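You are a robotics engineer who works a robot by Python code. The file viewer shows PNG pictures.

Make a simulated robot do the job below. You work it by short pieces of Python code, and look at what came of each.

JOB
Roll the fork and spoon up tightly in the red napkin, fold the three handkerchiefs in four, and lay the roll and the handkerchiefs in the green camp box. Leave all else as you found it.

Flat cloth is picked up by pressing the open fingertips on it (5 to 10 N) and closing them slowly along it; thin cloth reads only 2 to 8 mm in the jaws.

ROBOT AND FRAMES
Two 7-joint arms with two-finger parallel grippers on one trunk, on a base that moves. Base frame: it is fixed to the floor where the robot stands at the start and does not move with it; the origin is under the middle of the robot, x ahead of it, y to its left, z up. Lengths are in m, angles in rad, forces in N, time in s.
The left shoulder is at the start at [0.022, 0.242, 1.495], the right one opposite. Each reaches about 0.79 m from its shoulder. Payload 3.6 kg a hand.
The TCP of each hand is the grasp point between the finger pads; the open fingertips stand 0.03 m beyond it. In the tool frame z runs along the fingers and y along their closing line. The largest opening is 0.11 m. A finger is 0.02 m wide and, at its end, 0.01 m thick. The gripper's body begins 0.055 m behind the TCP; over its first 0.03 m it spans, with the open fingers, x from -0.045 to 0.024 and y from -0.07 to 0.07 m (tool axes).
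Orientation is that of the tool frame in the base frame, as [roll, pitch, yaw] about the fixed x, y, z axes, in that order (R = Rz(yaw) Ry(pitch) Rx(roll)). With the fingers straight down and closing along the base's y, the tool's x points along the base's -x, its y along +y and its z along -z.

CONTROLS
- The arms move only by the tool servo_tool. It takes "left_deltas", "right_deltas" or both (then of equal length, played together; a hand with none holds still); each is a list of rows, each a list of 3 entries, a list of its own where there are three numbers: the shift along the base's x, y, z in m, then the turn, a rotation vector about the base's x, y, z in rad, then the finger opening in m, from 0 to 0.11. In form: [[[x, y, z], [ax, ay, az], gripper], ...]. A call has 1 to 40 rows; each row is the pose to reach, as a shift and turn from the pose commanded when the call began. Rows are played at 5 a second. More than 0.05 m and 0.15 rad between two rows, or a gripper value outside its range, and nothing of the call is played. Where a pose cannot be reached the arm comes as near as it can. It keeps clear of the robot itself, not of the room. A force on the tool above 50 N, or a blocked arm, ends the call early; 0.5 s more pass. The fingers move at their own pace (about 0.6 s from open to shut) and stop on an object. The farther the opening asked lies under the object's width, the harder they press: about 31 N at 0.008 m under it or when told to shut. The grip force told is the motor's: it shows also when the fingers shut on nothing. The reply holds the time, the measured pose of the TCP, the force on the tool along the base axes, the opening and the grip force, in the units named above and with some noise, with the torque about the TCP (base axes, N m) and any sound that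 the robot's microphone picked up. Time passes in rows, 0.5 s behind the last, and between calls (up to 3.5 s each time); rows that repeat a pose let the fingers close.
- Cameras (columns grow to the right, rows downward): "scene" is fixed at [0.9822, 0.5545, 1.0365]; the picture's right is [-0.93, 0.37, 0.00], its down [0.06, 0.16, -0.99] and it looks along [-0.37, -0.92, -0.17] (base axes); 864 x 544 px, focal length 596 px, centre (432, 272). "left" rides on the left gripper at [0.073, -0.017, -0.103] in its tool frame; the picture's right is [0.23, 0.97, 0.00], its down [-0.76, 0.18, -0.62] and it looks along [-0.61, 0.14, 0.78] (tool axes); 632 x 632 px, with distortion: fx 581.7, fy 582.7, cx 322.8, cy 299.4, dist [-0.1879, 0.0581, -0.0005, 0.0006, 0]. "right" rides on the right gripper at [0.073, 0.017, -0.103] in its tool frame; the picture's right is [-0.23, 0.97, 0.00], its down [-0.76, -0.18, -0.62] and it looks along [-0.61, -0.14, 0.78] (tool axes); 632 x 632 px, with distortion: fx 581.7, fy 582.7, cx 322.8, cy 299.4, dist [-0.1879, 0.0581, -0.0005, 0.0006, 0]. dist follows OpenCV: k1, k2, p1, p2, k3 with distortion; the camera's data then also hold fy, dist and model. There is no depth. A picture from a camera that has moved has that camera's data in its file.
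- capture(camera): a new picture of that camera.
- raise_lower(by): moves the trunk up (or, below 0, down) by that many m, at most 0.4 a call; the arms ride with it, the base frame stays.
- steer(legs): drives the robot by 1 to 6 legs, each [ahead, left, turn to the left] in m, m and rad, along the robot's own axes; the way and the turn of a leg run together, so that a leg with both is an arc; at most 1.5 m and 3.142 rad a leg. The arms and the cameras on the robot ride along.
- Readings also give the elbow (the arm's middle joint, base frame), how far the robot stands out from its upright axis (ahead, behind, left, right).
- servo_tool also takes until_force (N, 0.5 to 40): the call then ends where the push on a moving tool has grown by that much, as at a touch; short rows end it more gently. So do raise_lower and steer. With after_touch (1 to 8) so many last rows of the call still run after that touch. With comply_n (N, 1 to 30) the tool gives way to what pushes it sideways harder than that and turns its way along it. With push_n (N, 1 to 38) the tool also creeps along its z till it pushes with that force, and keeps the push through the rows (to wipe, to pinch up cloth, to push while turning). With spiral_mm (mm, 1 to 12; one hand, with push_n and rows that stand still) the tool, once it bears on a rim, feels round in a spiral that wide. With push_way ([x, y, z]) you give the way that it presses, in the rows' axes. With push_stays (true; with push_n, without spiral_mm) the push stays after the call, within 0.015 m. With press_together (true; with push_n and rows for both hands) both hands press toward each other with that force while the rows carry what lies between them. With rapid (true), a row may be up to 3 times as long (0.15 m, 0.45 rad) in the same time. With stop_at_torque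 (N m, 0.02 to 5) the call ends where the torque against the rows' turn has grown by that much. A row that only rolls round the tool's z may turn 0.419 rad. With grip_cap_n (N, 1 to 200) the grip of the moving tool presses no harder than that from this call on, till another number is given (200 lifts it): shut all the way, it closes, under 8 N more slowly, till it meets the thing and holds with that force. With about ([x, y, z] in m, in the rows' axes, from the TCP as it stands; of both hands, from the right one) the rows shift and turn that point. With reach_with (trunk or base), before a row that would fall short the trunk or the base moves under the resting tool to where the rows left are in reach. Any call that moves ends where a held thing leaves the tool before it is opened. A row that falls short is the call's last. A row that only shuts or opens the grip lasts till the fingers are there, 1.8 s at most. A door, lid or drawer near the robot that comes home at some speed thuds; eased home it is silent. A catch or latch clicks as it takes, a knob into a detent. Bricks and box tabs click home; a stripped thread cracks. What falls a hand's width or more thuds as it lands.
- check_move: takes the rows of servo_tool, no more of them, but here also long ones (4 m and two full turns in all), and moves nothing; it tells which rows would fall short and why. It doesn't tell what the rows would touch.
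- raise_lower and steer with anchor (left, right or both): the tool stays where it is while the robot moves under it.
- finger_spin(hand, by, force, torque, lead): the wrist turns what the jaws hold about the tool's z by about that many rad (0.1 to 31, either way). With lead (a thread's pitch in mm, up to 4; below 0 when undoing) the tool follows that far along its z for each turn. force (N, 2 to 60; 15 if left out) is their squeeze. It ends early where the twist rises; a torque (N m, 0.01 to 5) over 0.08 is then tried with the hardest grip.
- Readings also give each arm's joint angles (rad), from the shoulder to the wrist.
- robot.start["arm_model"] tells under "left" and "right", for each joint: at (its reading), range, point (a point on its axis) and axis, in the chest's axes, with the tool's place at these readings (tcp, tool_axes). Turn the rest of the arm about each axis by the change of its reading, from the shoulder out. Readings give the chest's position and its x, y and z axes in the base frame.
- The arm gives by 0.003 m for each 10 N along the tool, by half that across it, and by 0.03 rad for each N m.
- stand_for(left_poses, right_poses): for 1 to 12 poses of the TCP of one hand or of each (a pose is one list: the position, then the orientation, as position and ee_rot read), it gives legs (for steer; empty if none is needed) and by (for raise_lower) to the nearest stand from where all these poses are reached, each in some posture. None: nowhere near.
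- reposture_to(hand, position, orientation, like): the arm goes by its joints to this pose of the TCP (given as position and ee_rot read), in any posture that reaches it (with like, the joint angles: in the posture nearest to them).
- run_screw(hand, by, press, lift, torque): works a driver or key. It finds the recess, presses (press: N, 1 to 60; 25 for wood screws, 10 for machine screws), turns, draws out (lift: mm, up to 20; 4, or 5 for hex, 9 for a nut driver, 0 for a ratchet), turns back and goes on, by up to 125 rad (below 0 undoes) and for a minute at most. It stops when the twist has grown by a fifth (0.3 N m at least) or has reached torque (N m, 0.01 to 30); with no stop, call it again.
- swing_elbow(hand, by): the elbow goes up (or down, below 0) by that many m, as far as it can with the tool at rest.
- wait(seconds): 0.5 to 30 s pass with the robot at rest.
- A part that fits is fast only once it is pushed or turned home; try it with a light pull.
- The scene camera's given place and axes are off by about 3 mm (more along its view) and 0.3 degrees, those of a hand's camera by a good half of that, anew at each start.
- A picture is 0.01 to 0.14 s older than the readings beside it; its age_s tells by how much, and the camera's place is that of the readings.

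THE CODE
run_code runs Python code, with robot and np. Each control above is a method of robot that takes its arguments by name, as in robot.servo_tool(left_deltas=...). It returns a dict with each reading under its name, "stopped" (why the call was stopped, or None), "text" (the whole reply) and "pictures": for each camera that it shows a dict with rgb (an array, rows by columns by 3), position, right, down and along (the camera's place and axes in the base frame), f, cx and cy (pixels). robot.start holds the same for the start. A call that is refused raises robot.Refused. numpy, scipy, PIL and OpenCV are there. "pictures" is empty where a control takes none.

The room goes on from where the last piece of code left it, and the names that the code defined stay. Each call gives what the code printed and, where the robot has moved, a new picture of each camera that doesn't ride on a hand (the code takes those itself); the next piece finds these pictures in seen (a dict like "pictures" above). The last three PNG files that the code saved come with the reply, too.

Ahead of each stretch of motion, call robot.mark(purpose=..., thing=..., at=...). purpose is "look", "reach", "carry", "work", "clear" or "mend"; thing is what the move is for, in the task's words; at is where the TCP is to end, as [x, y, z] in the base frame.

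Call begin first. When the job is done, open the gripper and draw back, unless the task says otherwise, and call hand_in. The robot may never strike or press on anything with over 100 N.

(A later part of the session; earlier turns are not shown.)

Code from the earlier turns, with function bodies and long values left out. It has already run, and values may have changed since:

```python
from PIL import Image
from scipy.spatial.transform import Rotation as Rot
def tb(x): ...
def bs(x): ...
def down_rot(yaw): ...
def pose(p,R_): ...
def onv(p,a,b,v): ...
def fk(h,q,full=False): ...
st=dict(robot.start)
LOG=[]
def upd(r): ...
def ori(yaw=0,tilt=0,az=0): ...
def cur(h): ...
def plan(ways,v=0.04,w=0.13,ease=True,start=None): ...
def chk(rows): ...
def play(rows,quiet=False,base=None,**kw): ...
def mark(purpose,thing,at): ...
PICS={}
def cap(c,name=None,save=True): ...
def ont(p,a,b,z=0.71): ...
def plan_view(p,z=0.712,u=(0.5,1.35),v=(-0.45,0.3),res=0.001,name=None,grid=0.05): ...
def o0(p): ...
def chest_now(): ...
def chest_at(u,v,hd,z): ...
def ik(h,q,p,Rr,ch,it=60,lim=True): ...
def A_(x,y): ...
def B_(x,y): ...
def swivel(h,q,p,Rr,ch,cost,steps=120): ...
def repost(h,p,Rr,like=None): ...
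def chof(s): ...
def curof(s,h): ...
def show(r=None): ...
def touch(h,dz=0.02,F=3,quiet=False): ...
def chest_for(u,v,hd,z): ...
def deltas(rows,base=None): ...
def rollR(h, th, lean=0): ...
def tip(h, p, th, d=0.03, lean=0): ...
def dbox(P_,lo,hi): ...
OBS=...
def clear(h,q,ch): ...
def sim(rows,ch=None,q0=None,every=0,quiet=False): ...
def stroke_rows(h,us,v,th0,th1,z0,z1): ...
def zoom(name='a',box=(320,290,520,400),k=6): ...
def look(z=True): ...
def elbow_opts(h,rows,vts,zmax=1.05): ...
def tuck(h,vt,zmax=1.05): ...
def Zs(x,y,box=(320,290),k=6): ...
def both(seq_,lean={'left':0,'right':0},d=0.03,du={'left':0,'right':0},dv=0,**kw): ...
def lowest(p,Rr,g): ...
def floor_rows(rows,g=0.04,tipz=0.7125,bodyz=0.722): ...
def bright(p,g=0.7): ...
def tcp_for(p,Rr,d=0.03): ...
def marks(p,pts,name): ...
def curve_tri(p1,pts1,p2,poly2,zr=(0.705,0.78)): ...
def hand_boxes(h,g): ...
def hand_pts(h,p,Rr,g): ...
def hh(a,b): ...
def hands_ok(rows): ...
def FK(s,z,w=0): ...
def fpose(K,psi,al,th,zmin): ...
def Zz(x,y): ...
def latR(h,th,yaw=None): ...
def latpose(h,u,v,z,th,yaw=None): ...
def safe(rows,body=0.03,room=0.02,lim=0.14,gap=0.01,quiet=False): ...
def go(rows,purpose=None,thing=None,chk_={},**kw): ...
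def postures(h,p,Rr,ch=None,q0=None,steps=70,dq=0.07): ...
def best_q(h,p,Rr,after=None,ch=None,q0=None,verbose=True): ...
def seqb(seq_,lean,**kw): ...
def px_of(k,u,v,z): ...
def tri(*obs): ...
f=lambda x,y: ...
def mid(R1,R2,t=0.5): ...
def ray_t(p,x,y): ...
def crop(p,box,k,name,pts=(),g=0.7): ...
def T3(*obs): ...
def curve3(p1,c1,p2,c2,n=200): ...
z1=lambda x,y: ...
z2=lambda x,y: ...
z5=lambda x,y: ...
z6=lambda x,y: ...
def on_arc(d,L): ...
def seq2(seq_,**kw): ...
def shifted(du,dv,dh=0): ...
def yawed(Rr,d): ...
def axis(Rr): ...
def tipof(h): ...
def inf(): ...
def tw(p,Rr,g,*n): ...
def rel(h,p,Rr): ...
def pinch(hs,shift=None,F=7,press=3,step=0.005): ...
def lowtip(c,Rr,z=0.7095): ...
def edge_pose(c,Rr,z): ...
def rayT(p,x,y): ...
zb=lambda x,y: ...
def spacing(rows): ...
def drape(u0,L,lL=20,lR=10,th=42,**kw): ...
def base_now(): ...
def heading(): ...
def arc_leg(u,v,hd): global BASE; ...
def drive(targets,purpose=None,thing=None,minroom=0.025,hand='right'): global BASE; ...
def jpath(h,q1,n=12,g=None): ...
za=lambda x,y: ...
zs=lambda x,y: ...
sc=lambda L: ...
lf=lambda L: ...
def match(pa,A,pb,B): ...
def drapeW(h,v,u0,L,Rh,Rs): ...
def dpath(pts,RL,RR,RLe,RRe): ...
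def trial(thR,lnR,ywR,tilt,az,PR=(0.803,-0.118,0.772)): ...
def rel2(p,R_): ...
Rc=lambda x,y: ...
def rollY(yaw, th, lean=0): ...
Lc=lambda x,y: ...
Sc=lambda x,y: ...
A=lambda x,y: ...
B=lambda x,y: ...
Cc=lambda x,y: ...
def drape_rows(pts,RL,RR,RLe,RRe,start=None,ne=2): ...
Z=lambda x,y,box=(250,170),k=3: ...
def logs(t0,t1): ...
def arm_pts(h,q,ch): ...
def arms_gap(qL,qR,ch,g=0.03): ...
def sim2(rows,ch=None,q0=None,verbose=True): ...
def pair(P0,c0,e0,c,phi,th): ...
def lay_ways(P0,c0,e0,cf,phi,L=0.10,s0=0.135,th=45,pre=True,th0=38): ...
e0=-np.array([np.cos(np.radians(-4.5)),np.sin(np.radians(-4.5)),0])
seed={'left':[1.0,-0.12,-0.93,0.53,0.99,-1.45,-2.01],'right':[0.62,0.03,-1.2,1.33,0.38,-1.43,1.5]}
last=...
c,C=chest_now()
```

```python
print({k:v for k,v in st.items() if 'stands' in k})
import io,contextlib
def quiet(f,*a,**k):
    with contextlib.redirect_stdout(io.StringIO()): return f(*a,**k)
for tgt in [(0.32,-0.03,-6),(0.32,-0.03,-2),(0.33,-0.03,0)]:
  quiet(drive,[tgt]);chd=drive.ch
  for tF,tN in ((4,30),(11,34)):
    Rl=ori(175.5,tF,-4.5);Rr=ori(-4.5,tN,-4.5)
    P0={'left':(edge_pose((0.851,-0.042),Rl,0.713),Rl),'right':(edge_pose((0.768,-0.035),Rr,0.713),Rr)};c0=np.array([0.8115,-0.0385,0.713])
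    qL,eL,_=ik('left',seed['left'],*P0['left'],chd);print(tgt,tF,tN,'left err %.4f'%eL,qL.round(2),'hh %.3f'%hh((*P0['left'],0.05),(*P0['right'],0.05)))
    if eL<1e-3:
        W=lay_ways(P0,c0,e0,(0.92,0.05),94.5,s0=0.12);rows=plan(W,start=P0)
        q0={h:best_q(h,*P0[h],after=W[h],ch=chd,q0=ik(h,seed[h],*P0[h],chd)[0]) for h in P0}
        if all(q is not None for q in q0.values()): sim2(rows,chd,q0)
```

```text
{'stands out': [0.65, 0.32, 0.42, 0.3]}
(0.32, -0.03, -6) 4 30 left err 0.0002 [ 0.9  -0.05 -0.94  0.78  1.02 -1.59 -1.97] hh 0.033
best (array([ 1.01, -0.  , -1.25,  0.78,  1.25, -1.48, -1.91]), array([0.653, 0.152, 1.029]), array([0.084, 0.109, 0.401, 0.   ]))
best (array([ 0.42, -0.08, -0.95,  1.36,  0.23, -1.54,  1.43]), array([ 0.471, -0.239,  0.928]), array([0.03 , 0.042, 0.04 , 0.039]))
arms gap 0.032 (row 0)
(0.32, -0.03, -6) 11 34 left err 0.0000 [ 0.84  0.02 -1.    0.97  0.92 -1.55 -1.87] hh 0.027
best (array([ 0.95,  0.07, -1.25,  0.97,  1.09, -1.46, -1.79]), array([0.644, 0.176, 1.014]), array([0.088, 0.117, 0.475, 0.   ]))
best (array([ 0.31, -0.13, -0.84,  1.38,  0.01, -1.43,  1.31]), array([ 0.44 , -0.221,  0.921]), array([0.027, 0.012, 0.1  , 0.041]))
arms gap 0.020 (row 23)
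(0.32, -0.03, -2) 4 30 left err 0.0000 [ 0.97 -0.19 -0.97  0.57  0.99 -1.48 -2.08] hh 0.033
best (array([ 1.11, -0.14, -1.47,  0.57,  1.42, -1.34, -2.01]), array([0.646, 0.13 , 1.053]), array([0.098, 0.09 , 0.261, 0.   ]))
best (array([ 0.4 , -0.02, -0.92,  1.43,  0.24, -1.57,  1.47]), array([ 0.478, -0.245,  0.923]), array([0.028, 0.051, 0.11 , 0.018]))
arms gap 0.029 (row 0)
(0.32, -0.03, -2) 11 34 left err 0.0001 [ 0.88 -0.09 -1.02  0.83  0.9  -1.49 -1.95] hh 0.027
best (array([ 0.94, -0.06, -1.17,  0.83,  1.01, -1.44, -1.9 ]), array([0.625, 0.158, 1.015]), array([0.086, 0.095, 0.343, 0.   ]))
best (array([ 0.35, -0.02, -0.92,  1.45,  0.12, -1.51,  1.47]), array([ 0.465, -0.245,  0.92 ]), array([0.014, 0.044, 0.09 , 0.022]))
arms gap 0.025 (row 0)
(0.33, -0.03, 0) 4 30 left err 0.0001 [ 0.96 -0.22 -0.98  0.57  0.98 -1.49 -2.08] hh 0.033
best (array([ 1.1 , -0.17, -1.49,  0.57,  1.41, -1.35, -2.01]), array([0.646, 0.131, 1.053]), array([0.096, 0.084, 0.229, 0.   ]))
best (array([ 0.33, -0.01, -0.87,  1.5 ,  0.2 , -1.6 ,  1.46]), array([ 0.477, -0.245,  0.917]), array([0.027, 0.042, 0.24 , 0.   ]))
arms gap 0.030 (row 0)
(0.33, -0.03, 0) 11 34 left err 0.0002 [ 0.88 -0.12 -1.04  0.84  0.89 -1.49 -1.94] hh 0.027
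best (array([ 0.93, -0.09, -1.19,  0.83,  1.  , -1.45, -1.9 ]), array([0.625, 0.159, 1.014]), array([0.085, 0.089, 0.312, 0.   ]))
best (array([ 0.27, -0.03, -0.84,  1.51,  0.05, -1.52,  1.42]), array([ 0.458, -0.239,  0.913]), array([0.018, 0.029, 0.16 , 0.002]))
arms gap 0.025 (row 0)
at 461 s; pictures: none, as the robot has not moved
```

```python
BASE=base_now()
Rp=ori(-4.5,7,-4.5);pp=edge_pose((0.805,-0.0395),Rp,0.713);print(pp+0.03*axis(Rp))
RRw=rollY(178,28,10)
WL=[tw((0.87,0.06,0.845),mid(cur('left')[1],Rp,0.55),0.048),tw((0.812,-0.040,0.785),Rp,0.055)]
WR=[tw((0.84,-0.165,0.89),mid(cur('right')[1],RRw),0.034),tw((0.84,-0.19,0.91),RRw,0.034)]
rows=plan({'left':WL,'right':WR},w=0.14);safe(rows);sim2(rows);q1=sim(rows,quiet=True)
s1={h:rows[h][-1][:2] for h in rows}
P0={'left':(pp,Rp)};c0=pp+0.03*axis(Rp);e0=np.array([np.cos(np.radians(-4.5)),np.sin(np.radians(-4.5)),0])
W=lay_ways(P0,c0,e0,(0.925,0.05),-85.5,s0=0.125,th0=36)
r2=plan({'left':[(pp,Rp,0.055)]+W['left']},start=s1);sim(r2,q0=q1,every=4);sim2(r2,q0=q1)
print(min(hh(x,(*s1['right'],0.034)) for x in r2['left']),min(min(dbox(hand_pts('left',*x),*OBS[2])) for x in r2['left']))
```

```text
[ 0.81489486 -0.04027874  0.71421869]
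left q [ 0.86 -0.19 -0.88  1.01  0.97 -1.88  1.3 ] err 0.0000 elbow [0.571 0.157 1.008] room 0.149 body 0.072 limit 0.22
right q [ 0.45 -0.09  0.03  1.96  0.88 -2.26 -2.28] err 0.0002 elbow [ 0.502 -0.225  0.934] room 0.104 body 0.057 limit 0.30
hands gap 0.049 (row 12), lowest body z 0.866, room 0.094
arms gap 0.045 (row 12)
    0 [ 0.87 -0.22 -0.93  0.8   0.89 -1.64  1.18] 0.0 [0.571 0.146 1.012] 0.166 0.066
    4 [ 0.88 -0.21 -0.92  0.83  0.9  -1.67  1.19] 0.0 [0.571 0.147 1.012] 0.165 0.067
    8 [ 0.9  -0.19 -0.85  1.1   1.06 -2.07  1.28] 0.0 [0.578 0.156 1.017] 0.167 0.074
    12 [ 0.95 -0.14 -0.95  1.17  1.05 -2.07  0.97] 0.0 [0.588 0.169 1.024] 0.17 0.084
    16 [ 1.05 -0.05 -1.09  1.14  0.96 -1.81  0.45] 0.0 [0.607 0.197 1.042] 0.183 0.106
    20 [ 1.25 -0.13 -1.15  0.51  0.93 -1.08 -0.45] 0.0002 [0.634 0.173 1.099] 0.241 0.102
    24 [ 1.28 -0.23 -1.45  0.11  1.3  -0.63 -1.02] 0.0274 [0.627 0.139 1.102] 0.201 0.083
    28 [ 2.13 -0.4  -0.21  0.03  2.86 -1.11 -3.  ] 0.9302 [0.6   0.11  1.365] 0.369 0.07
    32 [ 2.97  2.57  2.07  0.03  2.86 -2.86 -3.  ] 1.1708 [0.274 0.369 0.95 ] 0.153 0.151
left q [ 2.97  2.57  2.13  0.03  2.86 -2.86 -3.  ] err 1.4062 elbow [0.276 0.37  0.95 ] room 0.152 body 0.061 limit 0.00
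arms gap 0.038 (row 10)
0.02037034521511076 0.057276504662597205
at 461 s; pictures: none, as the robot has not moved
```

```python
Rp=ori(175.5,8,-4.5);pp=edge_pose((0.804,-0.0395),Rp,0.713);print(pp+0.03*axis(Rp))
RLw=rollR('left',28,22)
WL=[tw((0.85,0.16,0.87),mid(cur('left')[1],RLw),0.04),tw((0.78,0.15,0.89),RLw,0.04)]
WR=[tw((0.83,-0.075,0.83),mid(cur('right')[1],Rp,0.55),0.048),tw((0.812,-0.040,0.785),Rp,0.055)]
rows=plan({'left':WL,'right':WR},w=0.14,v=0.03);safe(rows);sim2(rows);q1=sim(rows,quiet=True)
s1={h:rows[h][-1][:2] for h in rows}
r2=plan({'right':[(pp,Rp,0.055),(pp+[0,0,0.125],Rp,0)]},start=s1);q2=sim(r2,q0=q1,every=2);sim2(r2,q0=q1)
print(min(hh((*s1['left'],0.04),x) for x in r2['right']))
q2['left']=q1['left']
P0={'right':(pp,Rp)};c0=pp+0.03*axis(Rp)
for hd in (14,20,23):
    chd,_=shifted(0.311-BASE[0],-0.026-BASE[1],hd-heading());Rz=Rot.from_rotvec([0,0,np.radians(hd-heading())]);f=lambda p:Rz.apply(p-BASE)+[0.311,-0.026,0]
    s2={'right':(f(r2['right'][-1][0]),Rz*Rp),'left':(f(s1['left'][0]),Rz*s1['left'][1])}
    W=lay_ways(P0,c0,e0,(0.925,0.05),-85.5,s0=0.125,th0=36)
    r3=plan({'right':W['right'][2:]},start=s2);print(hd,s2['right'][0].round(3),s2['left'][0].round(3));sim(r3,chd,q2);sim2(r3,chd,q2);print(clear('left',q2['left'],chd))
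```

```text
[ 0.81387215 -0.04027696  0.71439173]
left q [ 0.64  0.74 -0.76  2.03  1.25 -1.44 -0.41] err 0.0000 elbow [0.477 0.428 1.017] room 0.173 body 0.179 limit 0.48
right q [ 0.55 -0.31 -0.25  1.31  0.47 -2.08 -2.  ] err 0.0000 elbow [ 0.517 -0.147  0.962] room 0.106 body 0.031 limit 0.09
NOT SAFE right (np.float64(0.0), np.float64(0.106), np.float64(0.031), np.float64(0.09))
hands gap 0.105 (row 5), lowest body z 0.866, room 0.080
arms gap 0.130 (row 5)
    0 [ 0.56 -0.26 -0.31  1.2   0.45 -1.91 -2.02] 0.0 [ 0.52  -0.161  0.959] 0.106 0.04
    2 [ 0.58 -0.23 -0.35  1.07  0.43 -1.75 -2.05] 0.0 [ 0.527 -0.169  0.96 ] 0.106 0.047
    4 [ 0.57 -0.24 -0.33  1.14  0.44 -1.84 -2.03] 0.0 [ 0.524 -0.165  0.959] 0.106 0.044
    6 [ 0.56 -0.32 -0.25  1.32  0.48 -2.1  -1.98] 0.0 [ 0.519 -0.147  0.964] 0.106 0.032
right q [ 0.58 -0.4  -0.18  1.43  0.51 -2.3  -1.95] err 0.0001 elbow [ 0.52  -0.125  0.975] room 0.106 body 0.021 limit 0.01
arms gap 0.129 (row 4)
0.10473408773289335
14 [0.817 0.054 0.869] [0.736 0.243 0.915]
right q [ 0.69 -0.21 -0.64  0.73 -0.29 -1.19  0.  ] err 1.1586 elbow [ 0.587 -0.119  0.977] room -0.043 body -0.079 limit 0.00
arms gap 0.096 (row 28)
(np.float64(0.20203437977119715), np.float64(0.2038178127849285))
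20 [0.806 0.106 0.869] [0.706 0.286 0.915]
right q [ 0.52 -0.26 -0.22  0.94 -0.58 -1.13 -0.23] err 0.0002 elbow [ 0.557 -0.098  0.954] room 0.111 body 0.006 limit 0.01
arms gap 0.145 (row 28)
(np.float64(0.2081207835426792), np.float64(0.2038178127849286))
23 [0.798 0.132 0.869] [0.689 0.306 0.915]
right q [ 0.47 -0.25 -0.16  1.03 -0.57 -1.14 -0.26] err 0.0002 elbow [ 0.552 -0.096  0.946] room 0.118 body 0.002 limit 0.01
arms gap 0.155 (row 0)
(np.float64(0.21255783868587702), np.float64(0.20381781278492855))
at 461 s; pictures: none, as the robot has not moved
```

```python
ch=chest_now();ph=tcp_for((0.812,-0.040,0.785),Rp)
r2=plan({'right':[(pp,Rp,0.055),(pp+[0,0,0.125],Rp,0)]},start={'right':(ph,Rp)})
hd=21;chd,_=shifted(0.311-BASE[0],-0.026-BASE[1],hd-heading());Rz=Rot.from_rotvec([0,0,np.radians(hd-heading())]);f=lambda p:Rz.apply(p-BASE)+[0.311,-0.026,0]
s2={'right':(f(r2['right'][-1][0]),Rz*Rp)}
W=lay_ways(P0,c0,e0,(0.925,0.05),-85.5,s0=0.125,th0=36)
r3=plan({'right':W['right'][3:]},start=s2)
for q,el in postures('right',ph,Rp)[::2]:
    if el[2]>1.15 or el[1]>-0.14: continue
    qa=sim(r2,ch,{'right':q},quiet=True);i1=inf()['right'];qb=sim(r3,chd,qa,quiet=True);print(q.round(2),el.round(3),i1,inf()['right'],qb['right'].round(2))
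```

```text
[ 0.55 -0.31 -0.25  1.31  0.47 -2.08 -2.  ] [ 0.516 -0.147  0.962] [0.0001, 0.106, 0.021, 0.0] [0.0002, 0.113, 0.034, 0.05] [ 0.51 -0.22 -0.27  0.97 -0.51 -1.17 -0.2 ]
[ 0.56 -0.26 -0.32  1.31  0.55 -2.09 -1.93] [ 0.522 -0.16   0.961] [0.0001, 0.106, 0.03, 0.06] [0.0002, 0.113, 0.043, 0.1] [ 0.52 -0.19 -0.34  0.97 -0.45 -1.21 -0.16]
[ 0.58 -0.21 -0.39  1.31  0.64 -2.1  -1.87] [ 0.529 -0.173  0.96 ] [0.0001, 0.106, 0.04, 0.11] [0.0002, 0.113, 0.053, 0.15] [ 0.54 -0.15 -0.41  0.97 -0.38 -1.24 -0.11]
[ 0.61 -0.16 -0.46  1.31  0.72 -2.11 -1.8 ] [ 0.537 -0.186  0.96 ] [0.0002, 0.106, 0.051, 0.17] [0.0002, 0.113, 0.061, 0.21] [ 0.55 -0.12 -0.48  0.97 -0.32 -1.27 -0.07]
[ 0.64 -0.11 -0.54  1.31  0.81 -2.1  -1.74] [ 0.545 -0.2    0.962] [0.0001, 0.106, 0.062, 0.23] [0.0002, 0.113, 0.067, 0.27] [ 0.57 -0.09 -0.54  0.97 -0.26 -1.3  -0.02]
[ 0.67 -0.06 -0.62  1.31  0.89 -2.09 -1.68] [ 0.554 -0.213  0.966] [0.0001, 0.103, 0.074, 0.29] [0.0002, 0.113, 0.073, 0.29] [ 0.59 -0.06 -0.61  0.97 -0.19 -1.32  0.02]
[ 0.71 -0.01 -0.7   1.31  0.96 -2.07 -1.63] [ 0.563 -0.225  0.971] [0.0001, 0.099, 0.087, 0.35] [0.0002, 0.113, 0.079, 0.31] [ 0.61 -0.03 -0.68  0.97 -0.13 -1.35  0.06]
[ 0.75  0.03 -0.79  1.31  1.03 -2.04 -1.58] [ 0.573 -0.237  0.978] [0.0001, 0.096, 0.096, 0.41] [0.0002, 0.113, 0.084, 0.32] [ 0.63 -0.01 -0.75  0.97 -0.07 -1.37  0.11]
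[ 0.79  0.08 -0.88  1.31  1.1  -2.   -1.54] [ 0.584 -0.248  0.986] [0.0001, 0.09, 0.102, 0.44] [0.0002, 0.113, 0.09, 0.34] [ 0.66  0.02 -0.83  0.97 -0.   -1.39  0.16]
[ 0.84  0.11 -0.97  1.31  1.16 -1.96 -1.51] [ 0.594 -0.258  0.995] [0.0, 0.083, 0.108, 0.47] [0.0002, 0.113, 0.096, 0.35] [ 0.69  0.05 -0.91  0.97  0.06 -1.41  0.21]
[ 0.9   0.15 -1.06  1.31  1.22 -1.9  -1.48] [ 0.604 -0.266  1.006] [0.0, 0.077, 0.113, 0.49] [0.0002, 0.113, 0.102, 0.36] [ 0.73  0.07 -1.    0.97  0.14 -1.43  0.26]
[ 0.95  0.17 -1.16  1.31  1.27 -1.85 -1.45] [ 0.614 -0.273  1.018] [0.0, 0.069, 0.119, 0.51] [0.0002, 0.113, 0.108, 0.38] [ 0.77  0.1  -1.09  0.97  0.22 -1.44  0.32]
[ 1.01  0.2  -1.25  1.31  1.32 -1.79 -1.43] [ 0.624 -0.279  1.03 ] [0.0, 0.062, 0.123, 0.52] [0.0002, 0.113, 0.114, 0.39] [ 0.81  0.12 -1.2   0.97  0.3  -1.45  0.38]
[ 1.07  0.21 -1.35  1.31  1.37 -1.72 -1.41] [ 0.633 -0.283  1.044] [0.0, 0.056, 0.128, 0.53] [0.0002, 0.113, 0.119, 0.4] [ 0.87  0.13 -1.31  0.97  0.38 -1.46  0.45]
[ 1.13  0.22 -1.44  1.31  1.41 -1.66 -1.4 ] [ 0.641 -0.285  1.057] [0.0, 0.053, 0.131, 0.54] [0.0002, 0.113, 0.121, 0.41] [ 0.92  0.14 -1.43  0.97  0.47 -1.46  0.51]
[ 1.2   0.23 -1.54  1.31  1.46 -1.59 -1.39] [ 0.649 -0.286  1.072] [0.0, 0.048, 0.134, 0.54] [0.0002, 0.113, 0.123, 0.41] [ 0.98  0.15 -1.55  0.97  0.56 -1.45  0.57]
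[ 1.26  0.23 -1.64  1.31  1.5  -1.52 -1.38] [ 0.656 -0.285  1.086] [0.0, 0.042, 0.136, 0.54] [0.0002, 0.113, 0.124, 0.42] [ 1.04  0.15 -1.68  0.97  0.65 -1.44  0.64]
[ 1.32  0.22 -1.73  1.31  1.54 -1.45 -1.38] [ 0.663 -0.283  1.101] [0.0, 0.039, 0.138, 0.53] [0.0002, 0.113, 0.124, 0.42] [ 1.11  0.13 -1.82  0.97  0.74 -1.41  0.7 ]
[ 1.38  0.21 -1.82  1.31  1.58 -1.37 -1.38] [ 0.669 -0.28   1.115] [0.0, 0.04, 0.138, 0.52] [0.0002, 0.113, 0.124, 0.41] [ 1.17  0.11 -1.96  0.97  0.83 -1.38  0.76]
[ 1.43  0.19 -1.92  1.31  1.62 -1.3  -1.38] [ 0.674 -0.275  1.13 ] [0.0, 0.045, 0.138, 0.51] [0.0002, 0.113, 0.124, 0.4] [ 1.23  0.08 -2.11  0.97  0.92 -1.33  0.82]
[ 1.49  0.17 -2.01  1.31  1.66 -1.22 -1.38] [ 0.678 -0.268  1.144] [0.0, 0.051, 0.137, 0.49] [0.0002, 0.113, 0.124, 0.3] [ 1.3   0.04 -2.27  0.97  1.02 -1.27  0.87]
at 461 s; pictures: none, as the robot has not moved
```

```python
rows=plan({'left':[tw((0.79,0.16,0.875),RLw,0.04)],'right':[tw((0.835,-0.10,0.84),mid(cur('right')[1],Rp,0.25),0.055)]},w=0.14,v=0.035)
r=go(rows,'reach','yellow handkerchief: middle line for the second fold')
if r is not None and not r['stopped']:
    qq=ik('right',np.array([0.71,-0.01,-0.7,1.31,0.96,-2.07,-1.63]),ph,Rp,chest_now())[0]
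    if min(jpath('right',qq))>0.03:
        mark('reach','yellow handkerchief: middle line for the second fold',ph);r=repost('right',ph,Rp,qq)
look(False)
a=plan_view(bright(PICS['l'],0.6),0.714,(0.72,0.93),(-0.2,0.13),0.0003,grid=0.02);b=plan_view(bright(PICS['r'],0.5),0.714,(0.72,0.93),(-0.2,0.13),0.0003,grid=0.02)
Image.fromarray(np.vstack([a,b])).save('a.png')
```

```text
left q [ 0.62  0.74 -0.75  1.96  1.24 -1.38 -0.49] err 0.0000 elbow [0.475 0.427 1.015] room 0.170 body 0.180 limit 0.55
right q [ 0.44 -0.17 -0.25  1.7   0.5  -2.03 -2.1 ] err 0.0002 elbow [ 0.493 -0.19   0.936] room 0.106 body 0.045 limit 0.23
hands gap 0.179 (row 2), lowest body z 0.894, room 0.082
  >> left joints allow a turn about the tool's z of: [2.618, -3.84]
  >> right joints allow a turn about the tool's z of: [0.0, -1.571]
l [0.7769 0.1709 0.8997] z [ 0.43 -0.38 -0.82] x [ 0.17  0.93 -0.33] w 0.0398 g 0.1 F [0.1 0.4 0.2] elb [0.475 0.427 1.016] q [ 0.63  0.74 -0.76  1.96  1.24 -1.37 -0.49]
r [ 0.8233 -0.1014  0.8667] z [ 0.39  0.03 -0.92] x [ 0.92 -0.08  0.39] w 0.0551 g 0.1 F [0.1 0.5 0. ] elb [ 0.492 -0.192  0.936] q [ 0.44 -0.17 -0.26  1.7   0.5  -2.03 -2.1 ]
t 463.1 base [ 0.298 -0.022] 3.0 chest [ 0.342 -0.018  1.22 ] cx [ 0.992  0.052 -0.119]
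joint path room/body [0.099 0.05 ] tips [(0.835, -0.076, 0.835), (0.83, -0.051, 0.824), (0.823, -0.038, 0.809), (0.815, -0.037, 0.791)]
hands gap 0.114 (row 10), lowest body z 0.866, room 0.206
l [0.7768 0.171  0.8999] z [ 0.43 -0.38 -0.82] x [ 0.17  0.93 -0.33] w 0.0398 g 0.0 F [0.2 0.1 0.4] elb [0.475 0.427 1.016] q [ 0.63  0.74 -0.76  1.96  1.24 -1.38 -0.48]
r [ 0.8075 -0.0408  0.8144] z [ 0.14 -0.01 -0.99] x [ 0.99 -0.08  0.14] w 0.0551 g 0.1 F [-0.   0.4  0.1] elb [ 0.564 -0.228  0.971] q [ 0.71 -0.01 -0.71  1.32  0.97 -2.08 -1.62]
t 464.4 base [ 0.298 -0.022] 3.0 chest [ 0.341 -0.018  1.22 ] cx [ 0.991  0.051 -0.12 ]
at 464 s; pictures: scene, l.png, r.png, a.png
```

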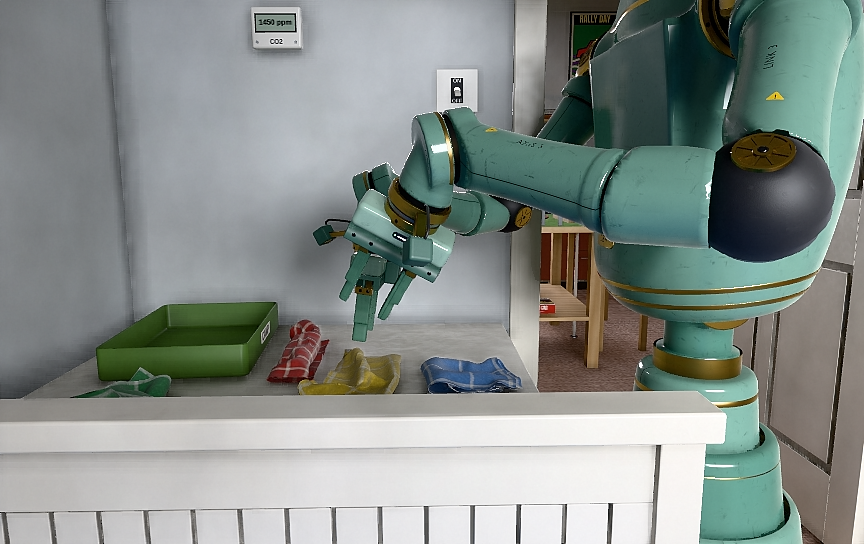

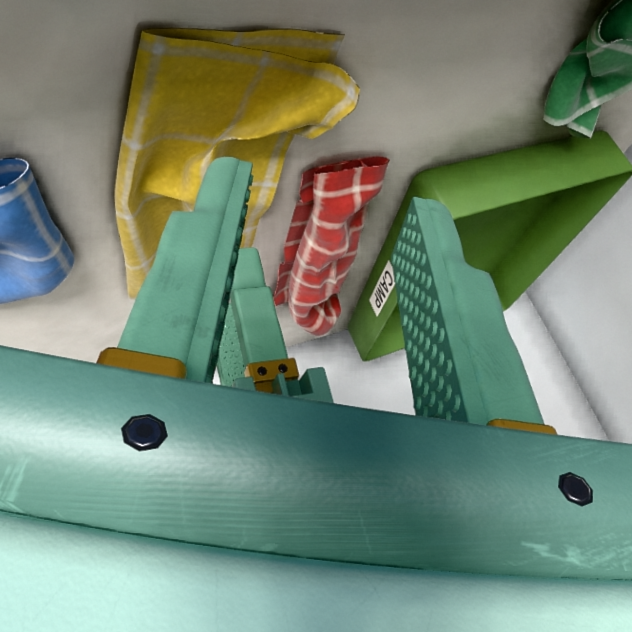

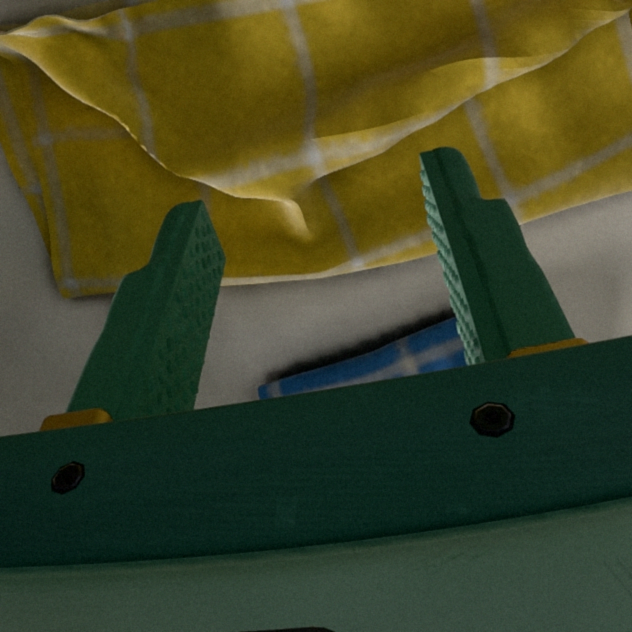

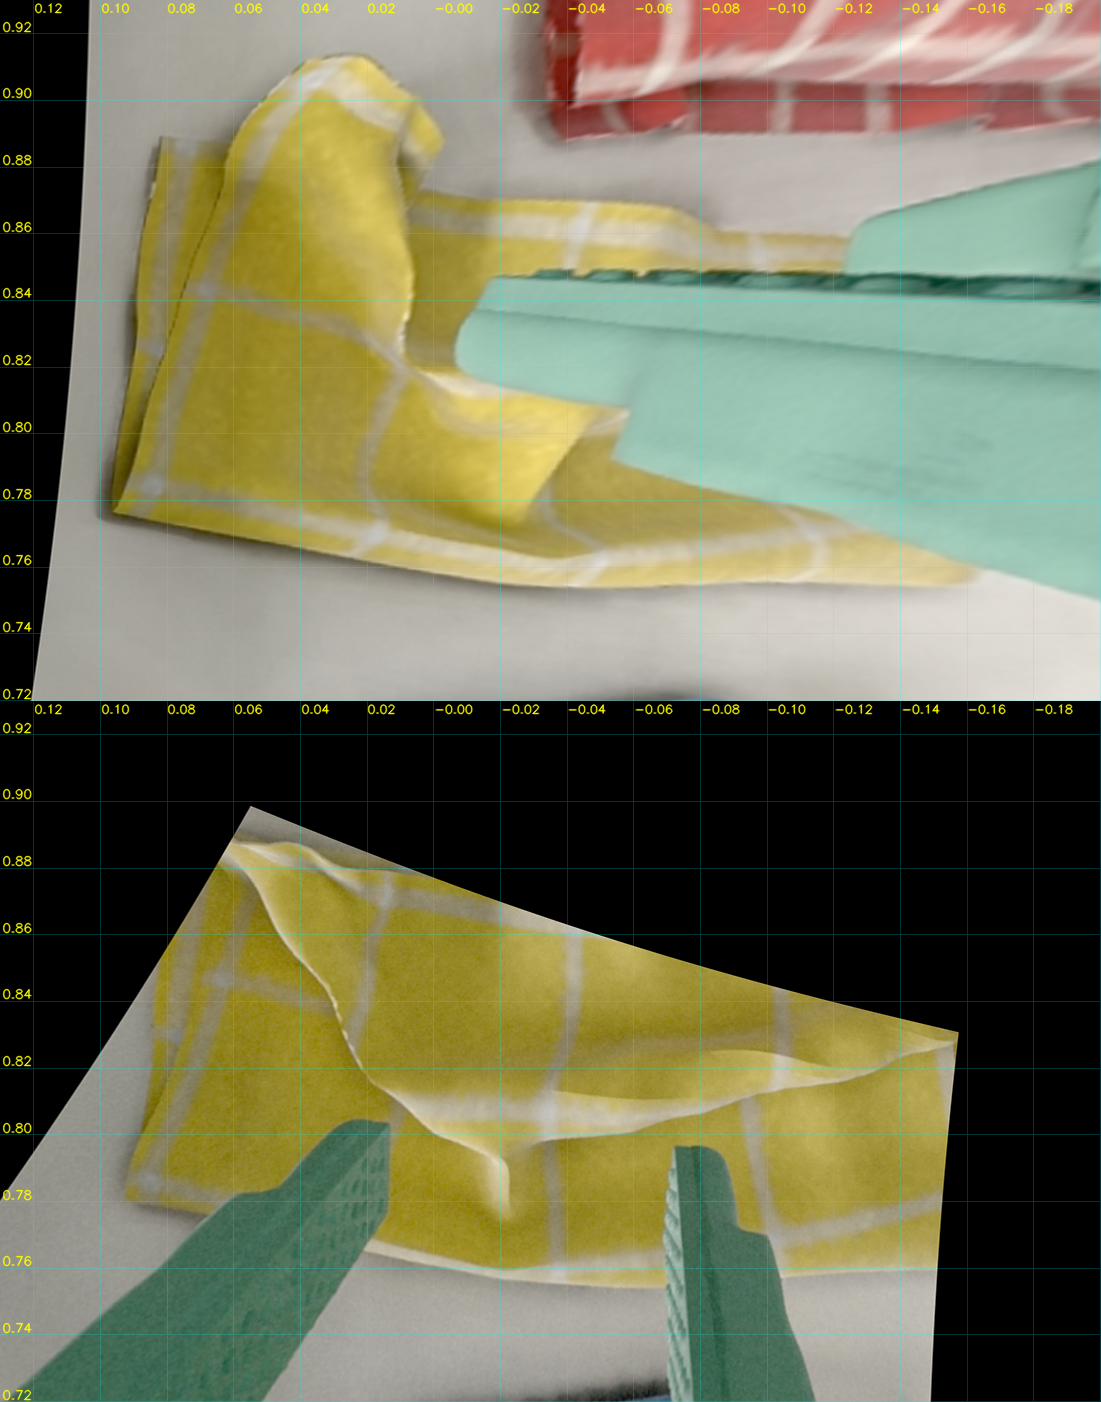

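```python
print(pp, np.round(st['right_contact_force'],2), [k for k in st if 'torque' in k])
T0=tb(st['right_contact_torque']) if 'right_contact_torque' in st else None
tk=[k for k in st if 'torque' in k and k.startswith('right')][0];T0=tb(st[tk]);F0=tb(st['right_contact_force'])
p1=edge_pose((0.806,-0.0385),Rp,0.7185)
rows=plan({'right':[(p1+[0,0,0.02],Rp,0.055,2),(p1,Rp,0.055,3)]})
r=go(rows,'reach','yellow handkerchief: middle line for the second fold',until_force=4)
p,R_=cur('right');r=play({'right':[(p,R_,0.055)]*4},push_n=8,push_way=[0,0,-1])
print('tip',tipof('right').round(4),'dF',(tb(st['right_contact_force'])-F0).round(2),'dT',(tb(st[tk])-T0).round(3))
look(False);crop('r',(0,0,632,420),1.6,'r',g=0.5);
```

```text
[ 0.80970983 -0.03994937  0.74409977] [0.1 0.4 0.1] ['left_torque', 'right_torque']
right q [ 0.73 -0.01 -0.8   1.08  0.84 -1.74 -1.78] err 0.0002 elbow [ 0.566 -0.223  0.973] room 0.099 body 0.090 limit 0.39
hands gap 0.113 (row 1), lowest body z 0.800, room 0.192
  >> right joints allow a turn about the tool's z of: [1.92, -1.396]
l [0.777  0.171  0.8997] z [ 0.43 -0.38 -0.82] x [ 0.17  0.93 -0.33] w 0.0398 g 0.0 F [ 0.2 -0.   0.3] elb [0.475 0.427 1.016] q [ 0.63  0.74 -0.76  1.96  1.24 -1.38 -0.48]
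r [ 0.8123 -0.0379  0.7497] z [ 0.14 -0.01 -0.99] x [ 0.99 -0.08  0.14] w 0.0551 g 0.1 F [-0.   0.1  1. ] elb [ 0.568 -0.222  0.974] q [ 0.73 -0.02 -0.8   1.08  0.85 -1.74 -1.77]
t 467.6 base [ 0.298 -0.022] 3.0 chest [ 0.342 -0.018  1.22 ] cx [ 0.991  0.052 -0.12 ]
  >> right joints allow a turn about the tool's z of: [2.094, -1.396]
l [0.7768 0.171  0.8999] z [ 0.43 -0.38 -0.82] x [ 0.17  0.93 -0.33] w 0.0398 g 0.1 F [0.3 0.  0.3] elb [0.475 0.427 1.016] q [ 0.63  0.74 -0.76  1.96  1.24 -1.38 -0.48]
r [ 0.8121 -0.0378  0.7409] z [ 0.14 -0.01 -0.99] x [ 0.99 -0.08  0.14] w 0.0551 g 0.0 F [-0.3  0.1  2.3] elb [ 0.567 -0.221  0.974] q [ 0.73 -0.02 -0.81  1.04  0.83 -1.7  -1.79]
t 468.8 base [ 0.298 -0.022] 3.0 chest [ 0.342 -0.018  1.22 ] cx [ 0.991  0.052 -0.12 ]
tip [ 0.8162 -0.0381  0.7112] dF [-0.21 -0.29  2.2 ] dT [ 0.081 -0.044  0.01 ]
at 469 s; pictures: scene, l.png, r.png
```

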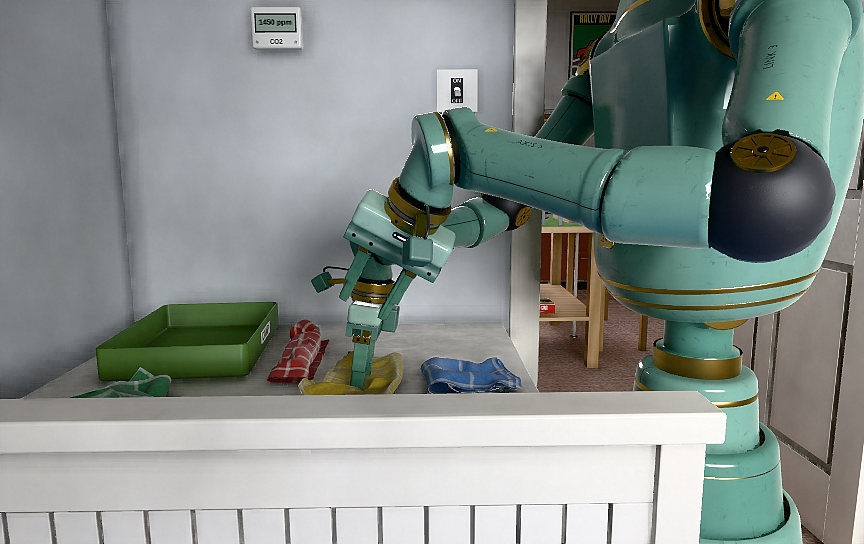

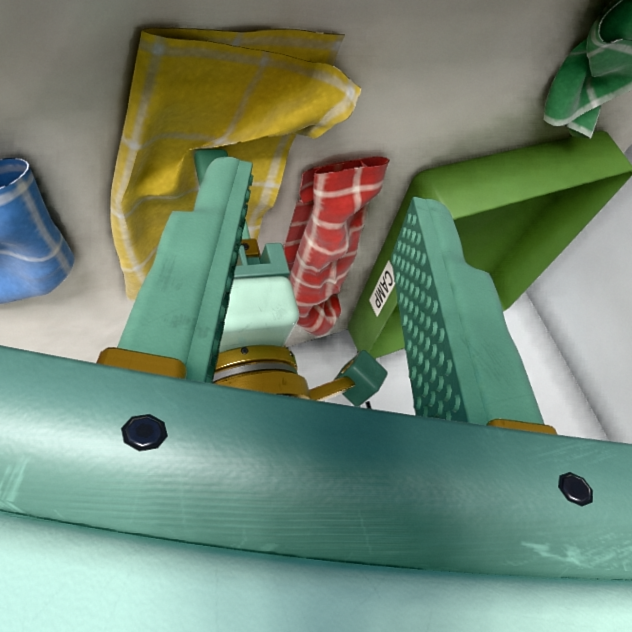

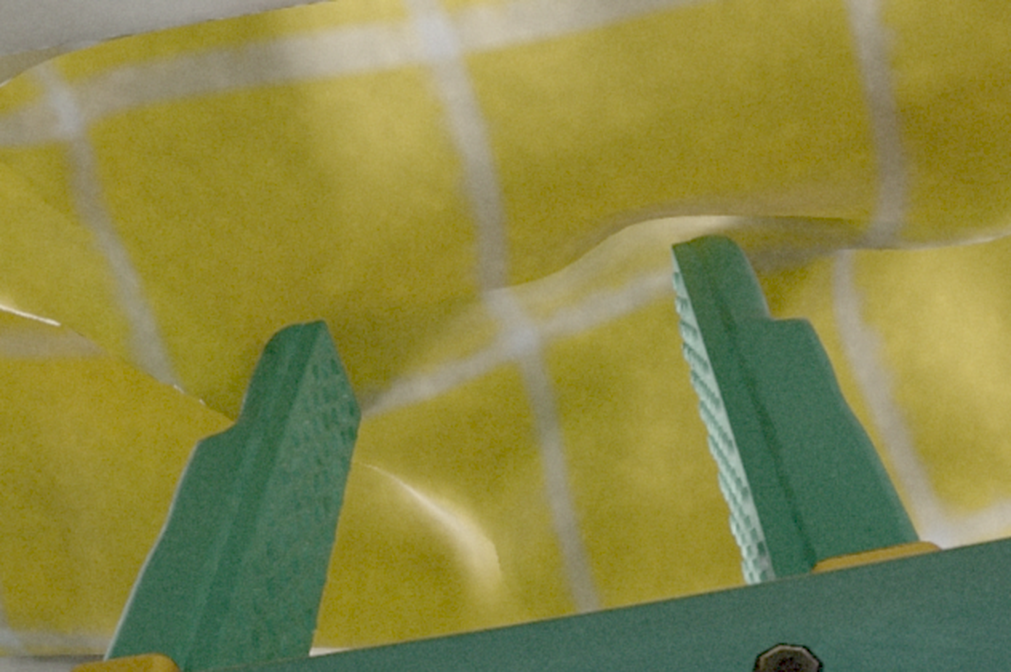

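```python
tp=tipof('right');Rq=Rot.from_rotvec([np.radians(1.4),0,0])*Rp;p=tcp_for(tp,Rq)
mark('work','yellow handkerchief: pinch the second fold',p)
r=play({'right':[(p,Rq,0.055)]*5},push_n=8,push_way=[0,0,-1],push_stays=True)
print('tip',tipof('right').round(4),'dF',(tb(st['right_contact_force'])-F0).round(2),'dT',(tb(st[tk])-T0).round(3))
```

```text
>> right joints allow a turn about the tool's z of: [2.094, -1.396]
l [0.7765 0.171  0.8997] z [ 0.43 -0.38 -0.82] x [ 0.17  0.93 -0.33] w 0.0398 g 0.1 F [0.4 0.1 0.6] elb [0.475 0.427 1.016] q [ 0.63  0.74 -0.76  1.96  1.24 -1.38 -0.48]
r [ 0.8126 -0.038   0.741 ] z [ 0.14  0.01 -0.99] x [ 0.99 -0.08  0.14] w 0.0551 g 0.5 F [-1.8 -0.1  7.4] elb [ 0.567 -0.224  0.973] q [ 0.73 -0.01 -0.81  1.05  0.84 -1.68 -1.8 ]
t 470.0 base [ 0.298 -0.022] 3.0 chest [ 0.341 -0.018  1.22 ] cx [ 0.992  0.052 -0.12 ]
tip [ 0.8167 -0.0378  0.7113] dF [-1.72 -0.54  7.3 ] dT [-0.234  0.084 -0.05 ]
at 470 s; pictures: scene
```

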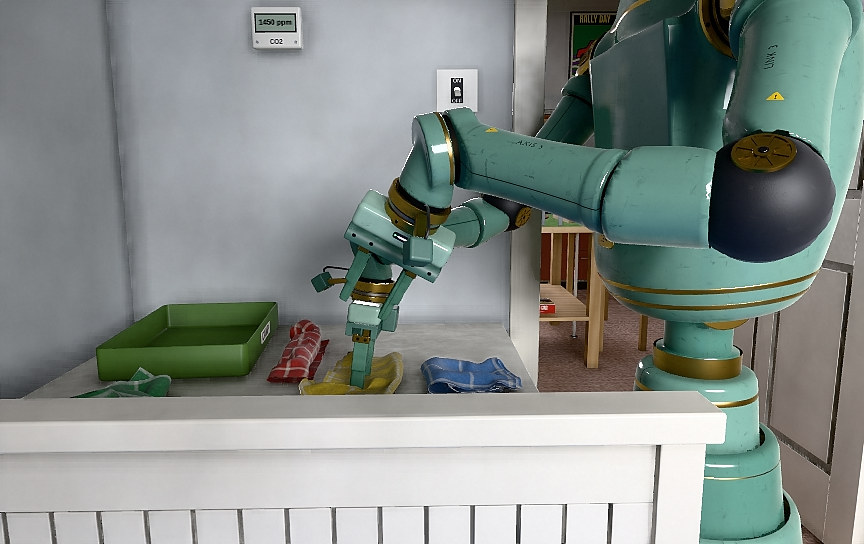

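```python
print((cur('right')[1]*Rp.inv()).as_rotvec()*57.3)
p,R_=cur('right');R2=Rot.from_rotvec([np.radians(-0.85),0,0])*R_;p2=tcp_for(tipof('right'),R2)
gs=[0.055,0.055]+list(np.arange(0.051,0.034,-0.004))
r=play({'right':[(p2,R2,float(g)) for g in gs]},push_n=9,push_way=[0,0,-1],push_stays=True)
print('tip',tipof('right').round(4),'dF',(tb(st['right_contact_force'])-F0).round(2),'dT',(tb(st[tk])-T0).round(3))
look(False);crop('r',(0,0,632,420),1.6,'r',g=0.5);zoom('a',(270,320,470,410),5)
```

```text
[1.11574808 0.00473314 0.05978443]
  >> right joints allow a turn about the tool's z of: [2.094, -1.396]
l [0.7764 0.1708 0.9   ] z [ 0.43 -0.38 -0.82] x [ 0.17  0.93 -0.33] w 0.0398 g 0.1 F [ 0.4 -0.2  0.5] elb [0.475 0.427 1.016] q [ 0.63  0.74 -0.76  1.96  1.24 -1.38 -0.48]
r [ 0.8125 -0.0381  0.7406] z [ 0.14 -0.   -0.99] x [ 0.99 -0.08  0.14] w 0.0343 g 0.9 F [ 0.1 -1.   8.9] elb [ 0.567 -0.222  0.974] q [ 0.73 -0.02 -0.81  1.04  0.83 -1.68 -1.8 ]
t 471.7 base [ 0.298 -0.022] 3.0 chest [ 0.341 -0.018  1.22 ] cx [ 0.992  0.052 -0.119]
tip [ 0.8168 -0.0381  0.7109] dF [ 0.12 -1.45  8.8 ] dT [-0.157  0.048  0.01 ]
at 472 s; pictures: scene, l.png, r.png, a.png
```

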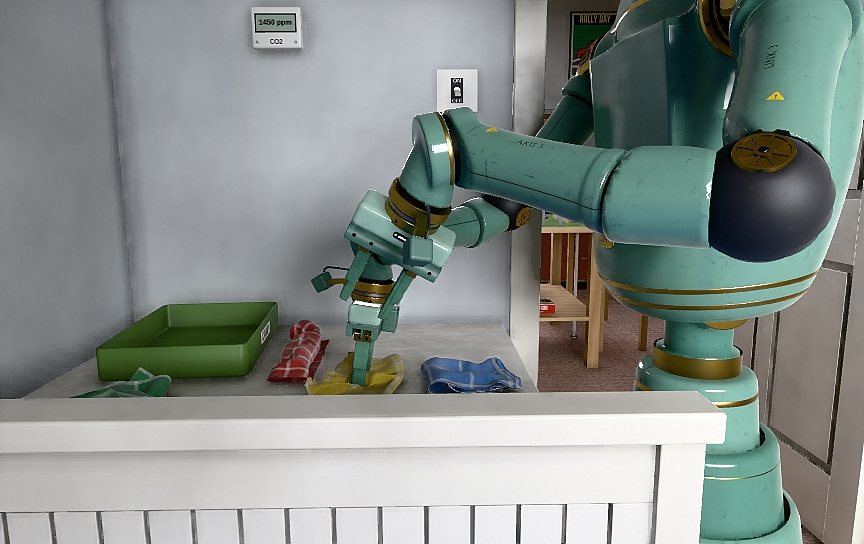

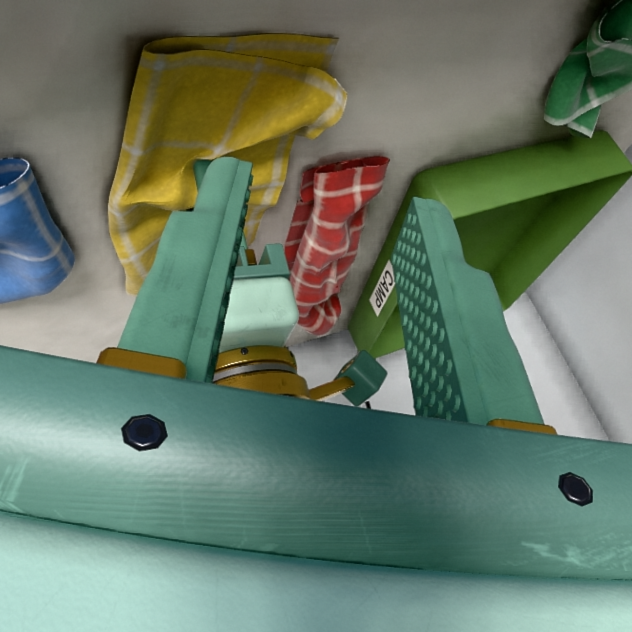

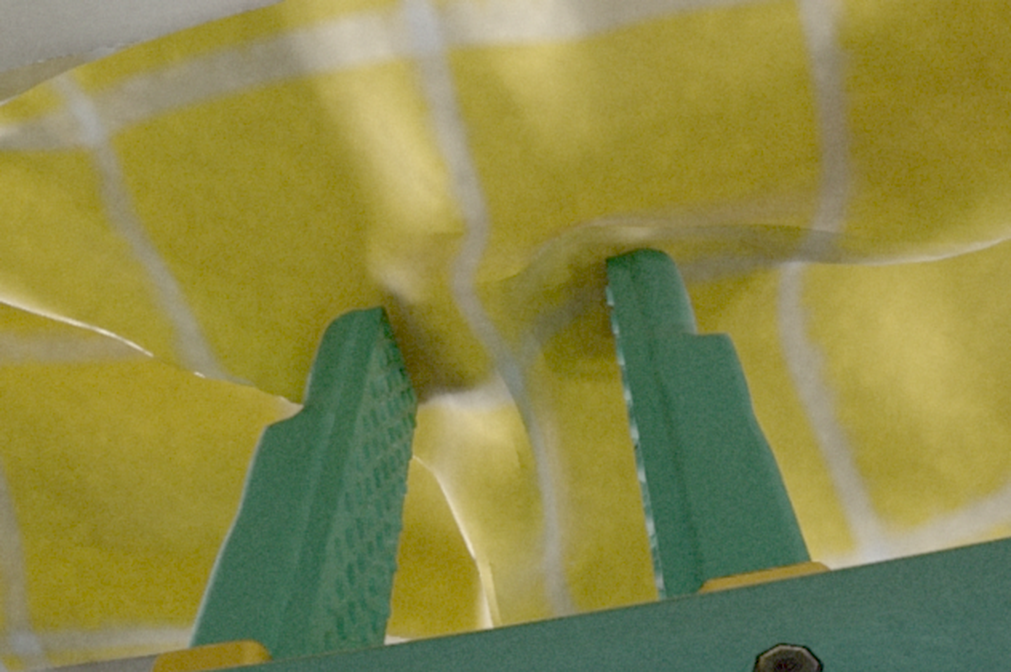

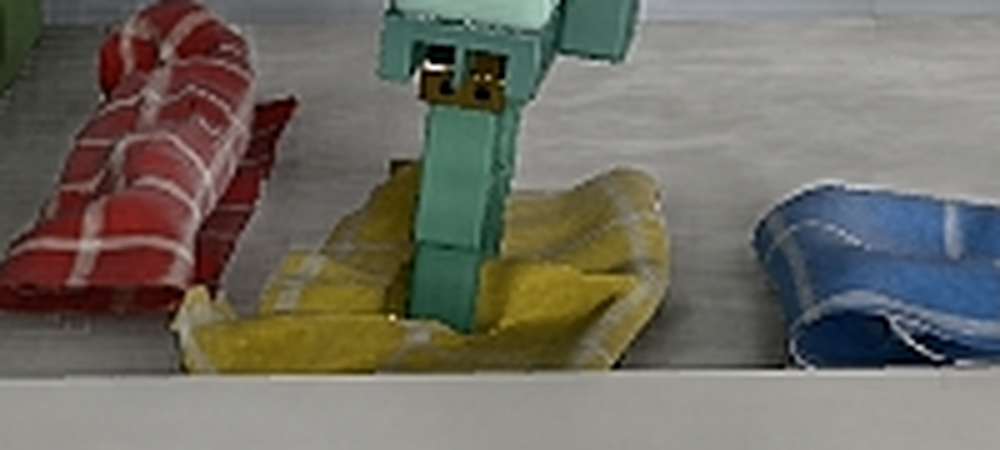

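```python
p,R_=cur('right')
gs=list(np.arange(0.030,0.009,-0.004))+[0.0]
r=play({'right':[(p,R_,float(g)) for g in gs]},push_n=8,push_way=[0,0,-1])
if not r['stopped'] and st['right_width']>0.0012:
    p,R_=cur('right')
    rows=plan({'right':[(p+[0,0,0.03],Rp,0,3),(p+[0,0,0.125],Rp,0,5)]})
    r=go(rows,'work','yellow handkerchief: lift the second fold')
look();zoom('a',(270,250,470,410),5)
```

```text
>> right joints allow a turn about the tool's z of: [2.094, -1.396]
l [0.7766 0.171  0.9   ] z [ 0.43 -0.38 -0.82] x [ 0.17  0.93 -0.33] w 0.0398 g 0.1 F [ 0.2 -0.   0.6] elb [0.475 0.427 1.016] q [ 0.63  0.74 -0.76  1.96  1.24 -1.38 -0.48]
r [ 0.8124 -0.038   0.7406] z [ 0.14 -0.   -0.99] x [ 0.99 -0.08  0.14] w 0.0027 g 7.0 F [-0.1  0.3  7.9] elb [ 0.567 -0.223  0.973] q [ 0.73 -0.02 -0.81  1.05  0.83 -1.68 -1.8 ]
t 479.3 base [ 0.298 -0.022] 3.0 chest [ 0.341 -0.018  1.22 ] cx [ 0.992  0.052 -0.119]
right q [ 0.74 -0.04 -0.64  1.4   1.09 -2.31 -1.51] err 0.0002 elbow [ 0.572 -0.216  0.979] room 0.099 body 0.089 limit 0.36
hands gap 0.112 (row 7), lowest body z 0.799, room 0.191
  >> right joints allow a turn about the tool's z of: [1.396, -1.571]
l [0.777  0.171  0.8998] z [ 0.43 -0.38 -0.82] x [ 0.17  0.93 -0.33] w 0.0398 g 0.1 F [-0.   0.1  0.4] elb [0.475 0.427 1.016] q [ 0.63  0.74 -0.76  1.96  1.24 -1.38 -0.48]
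r [ 0.8123 -0.0377  0.862 ] z [ 0.13 -0.01 -0.99] x [ 0.99 -0.08  0.13] w 0.0027 g 6.7 F [-0.3  0.3 -0.2] elb [ 0.574 -0.218  0.979] q [ 0.75 -0.04 -0.65  1.39  1.09 -2.3  -1.51]
t 481.9 base [ 0.298 -0.022] 3.0 chest [ 0.342 -0.018  1.22 ] cx [ 0.991  0.052 -0.12 ]
at 483 s; pictures: scene, l.png, r.png, a.png
```

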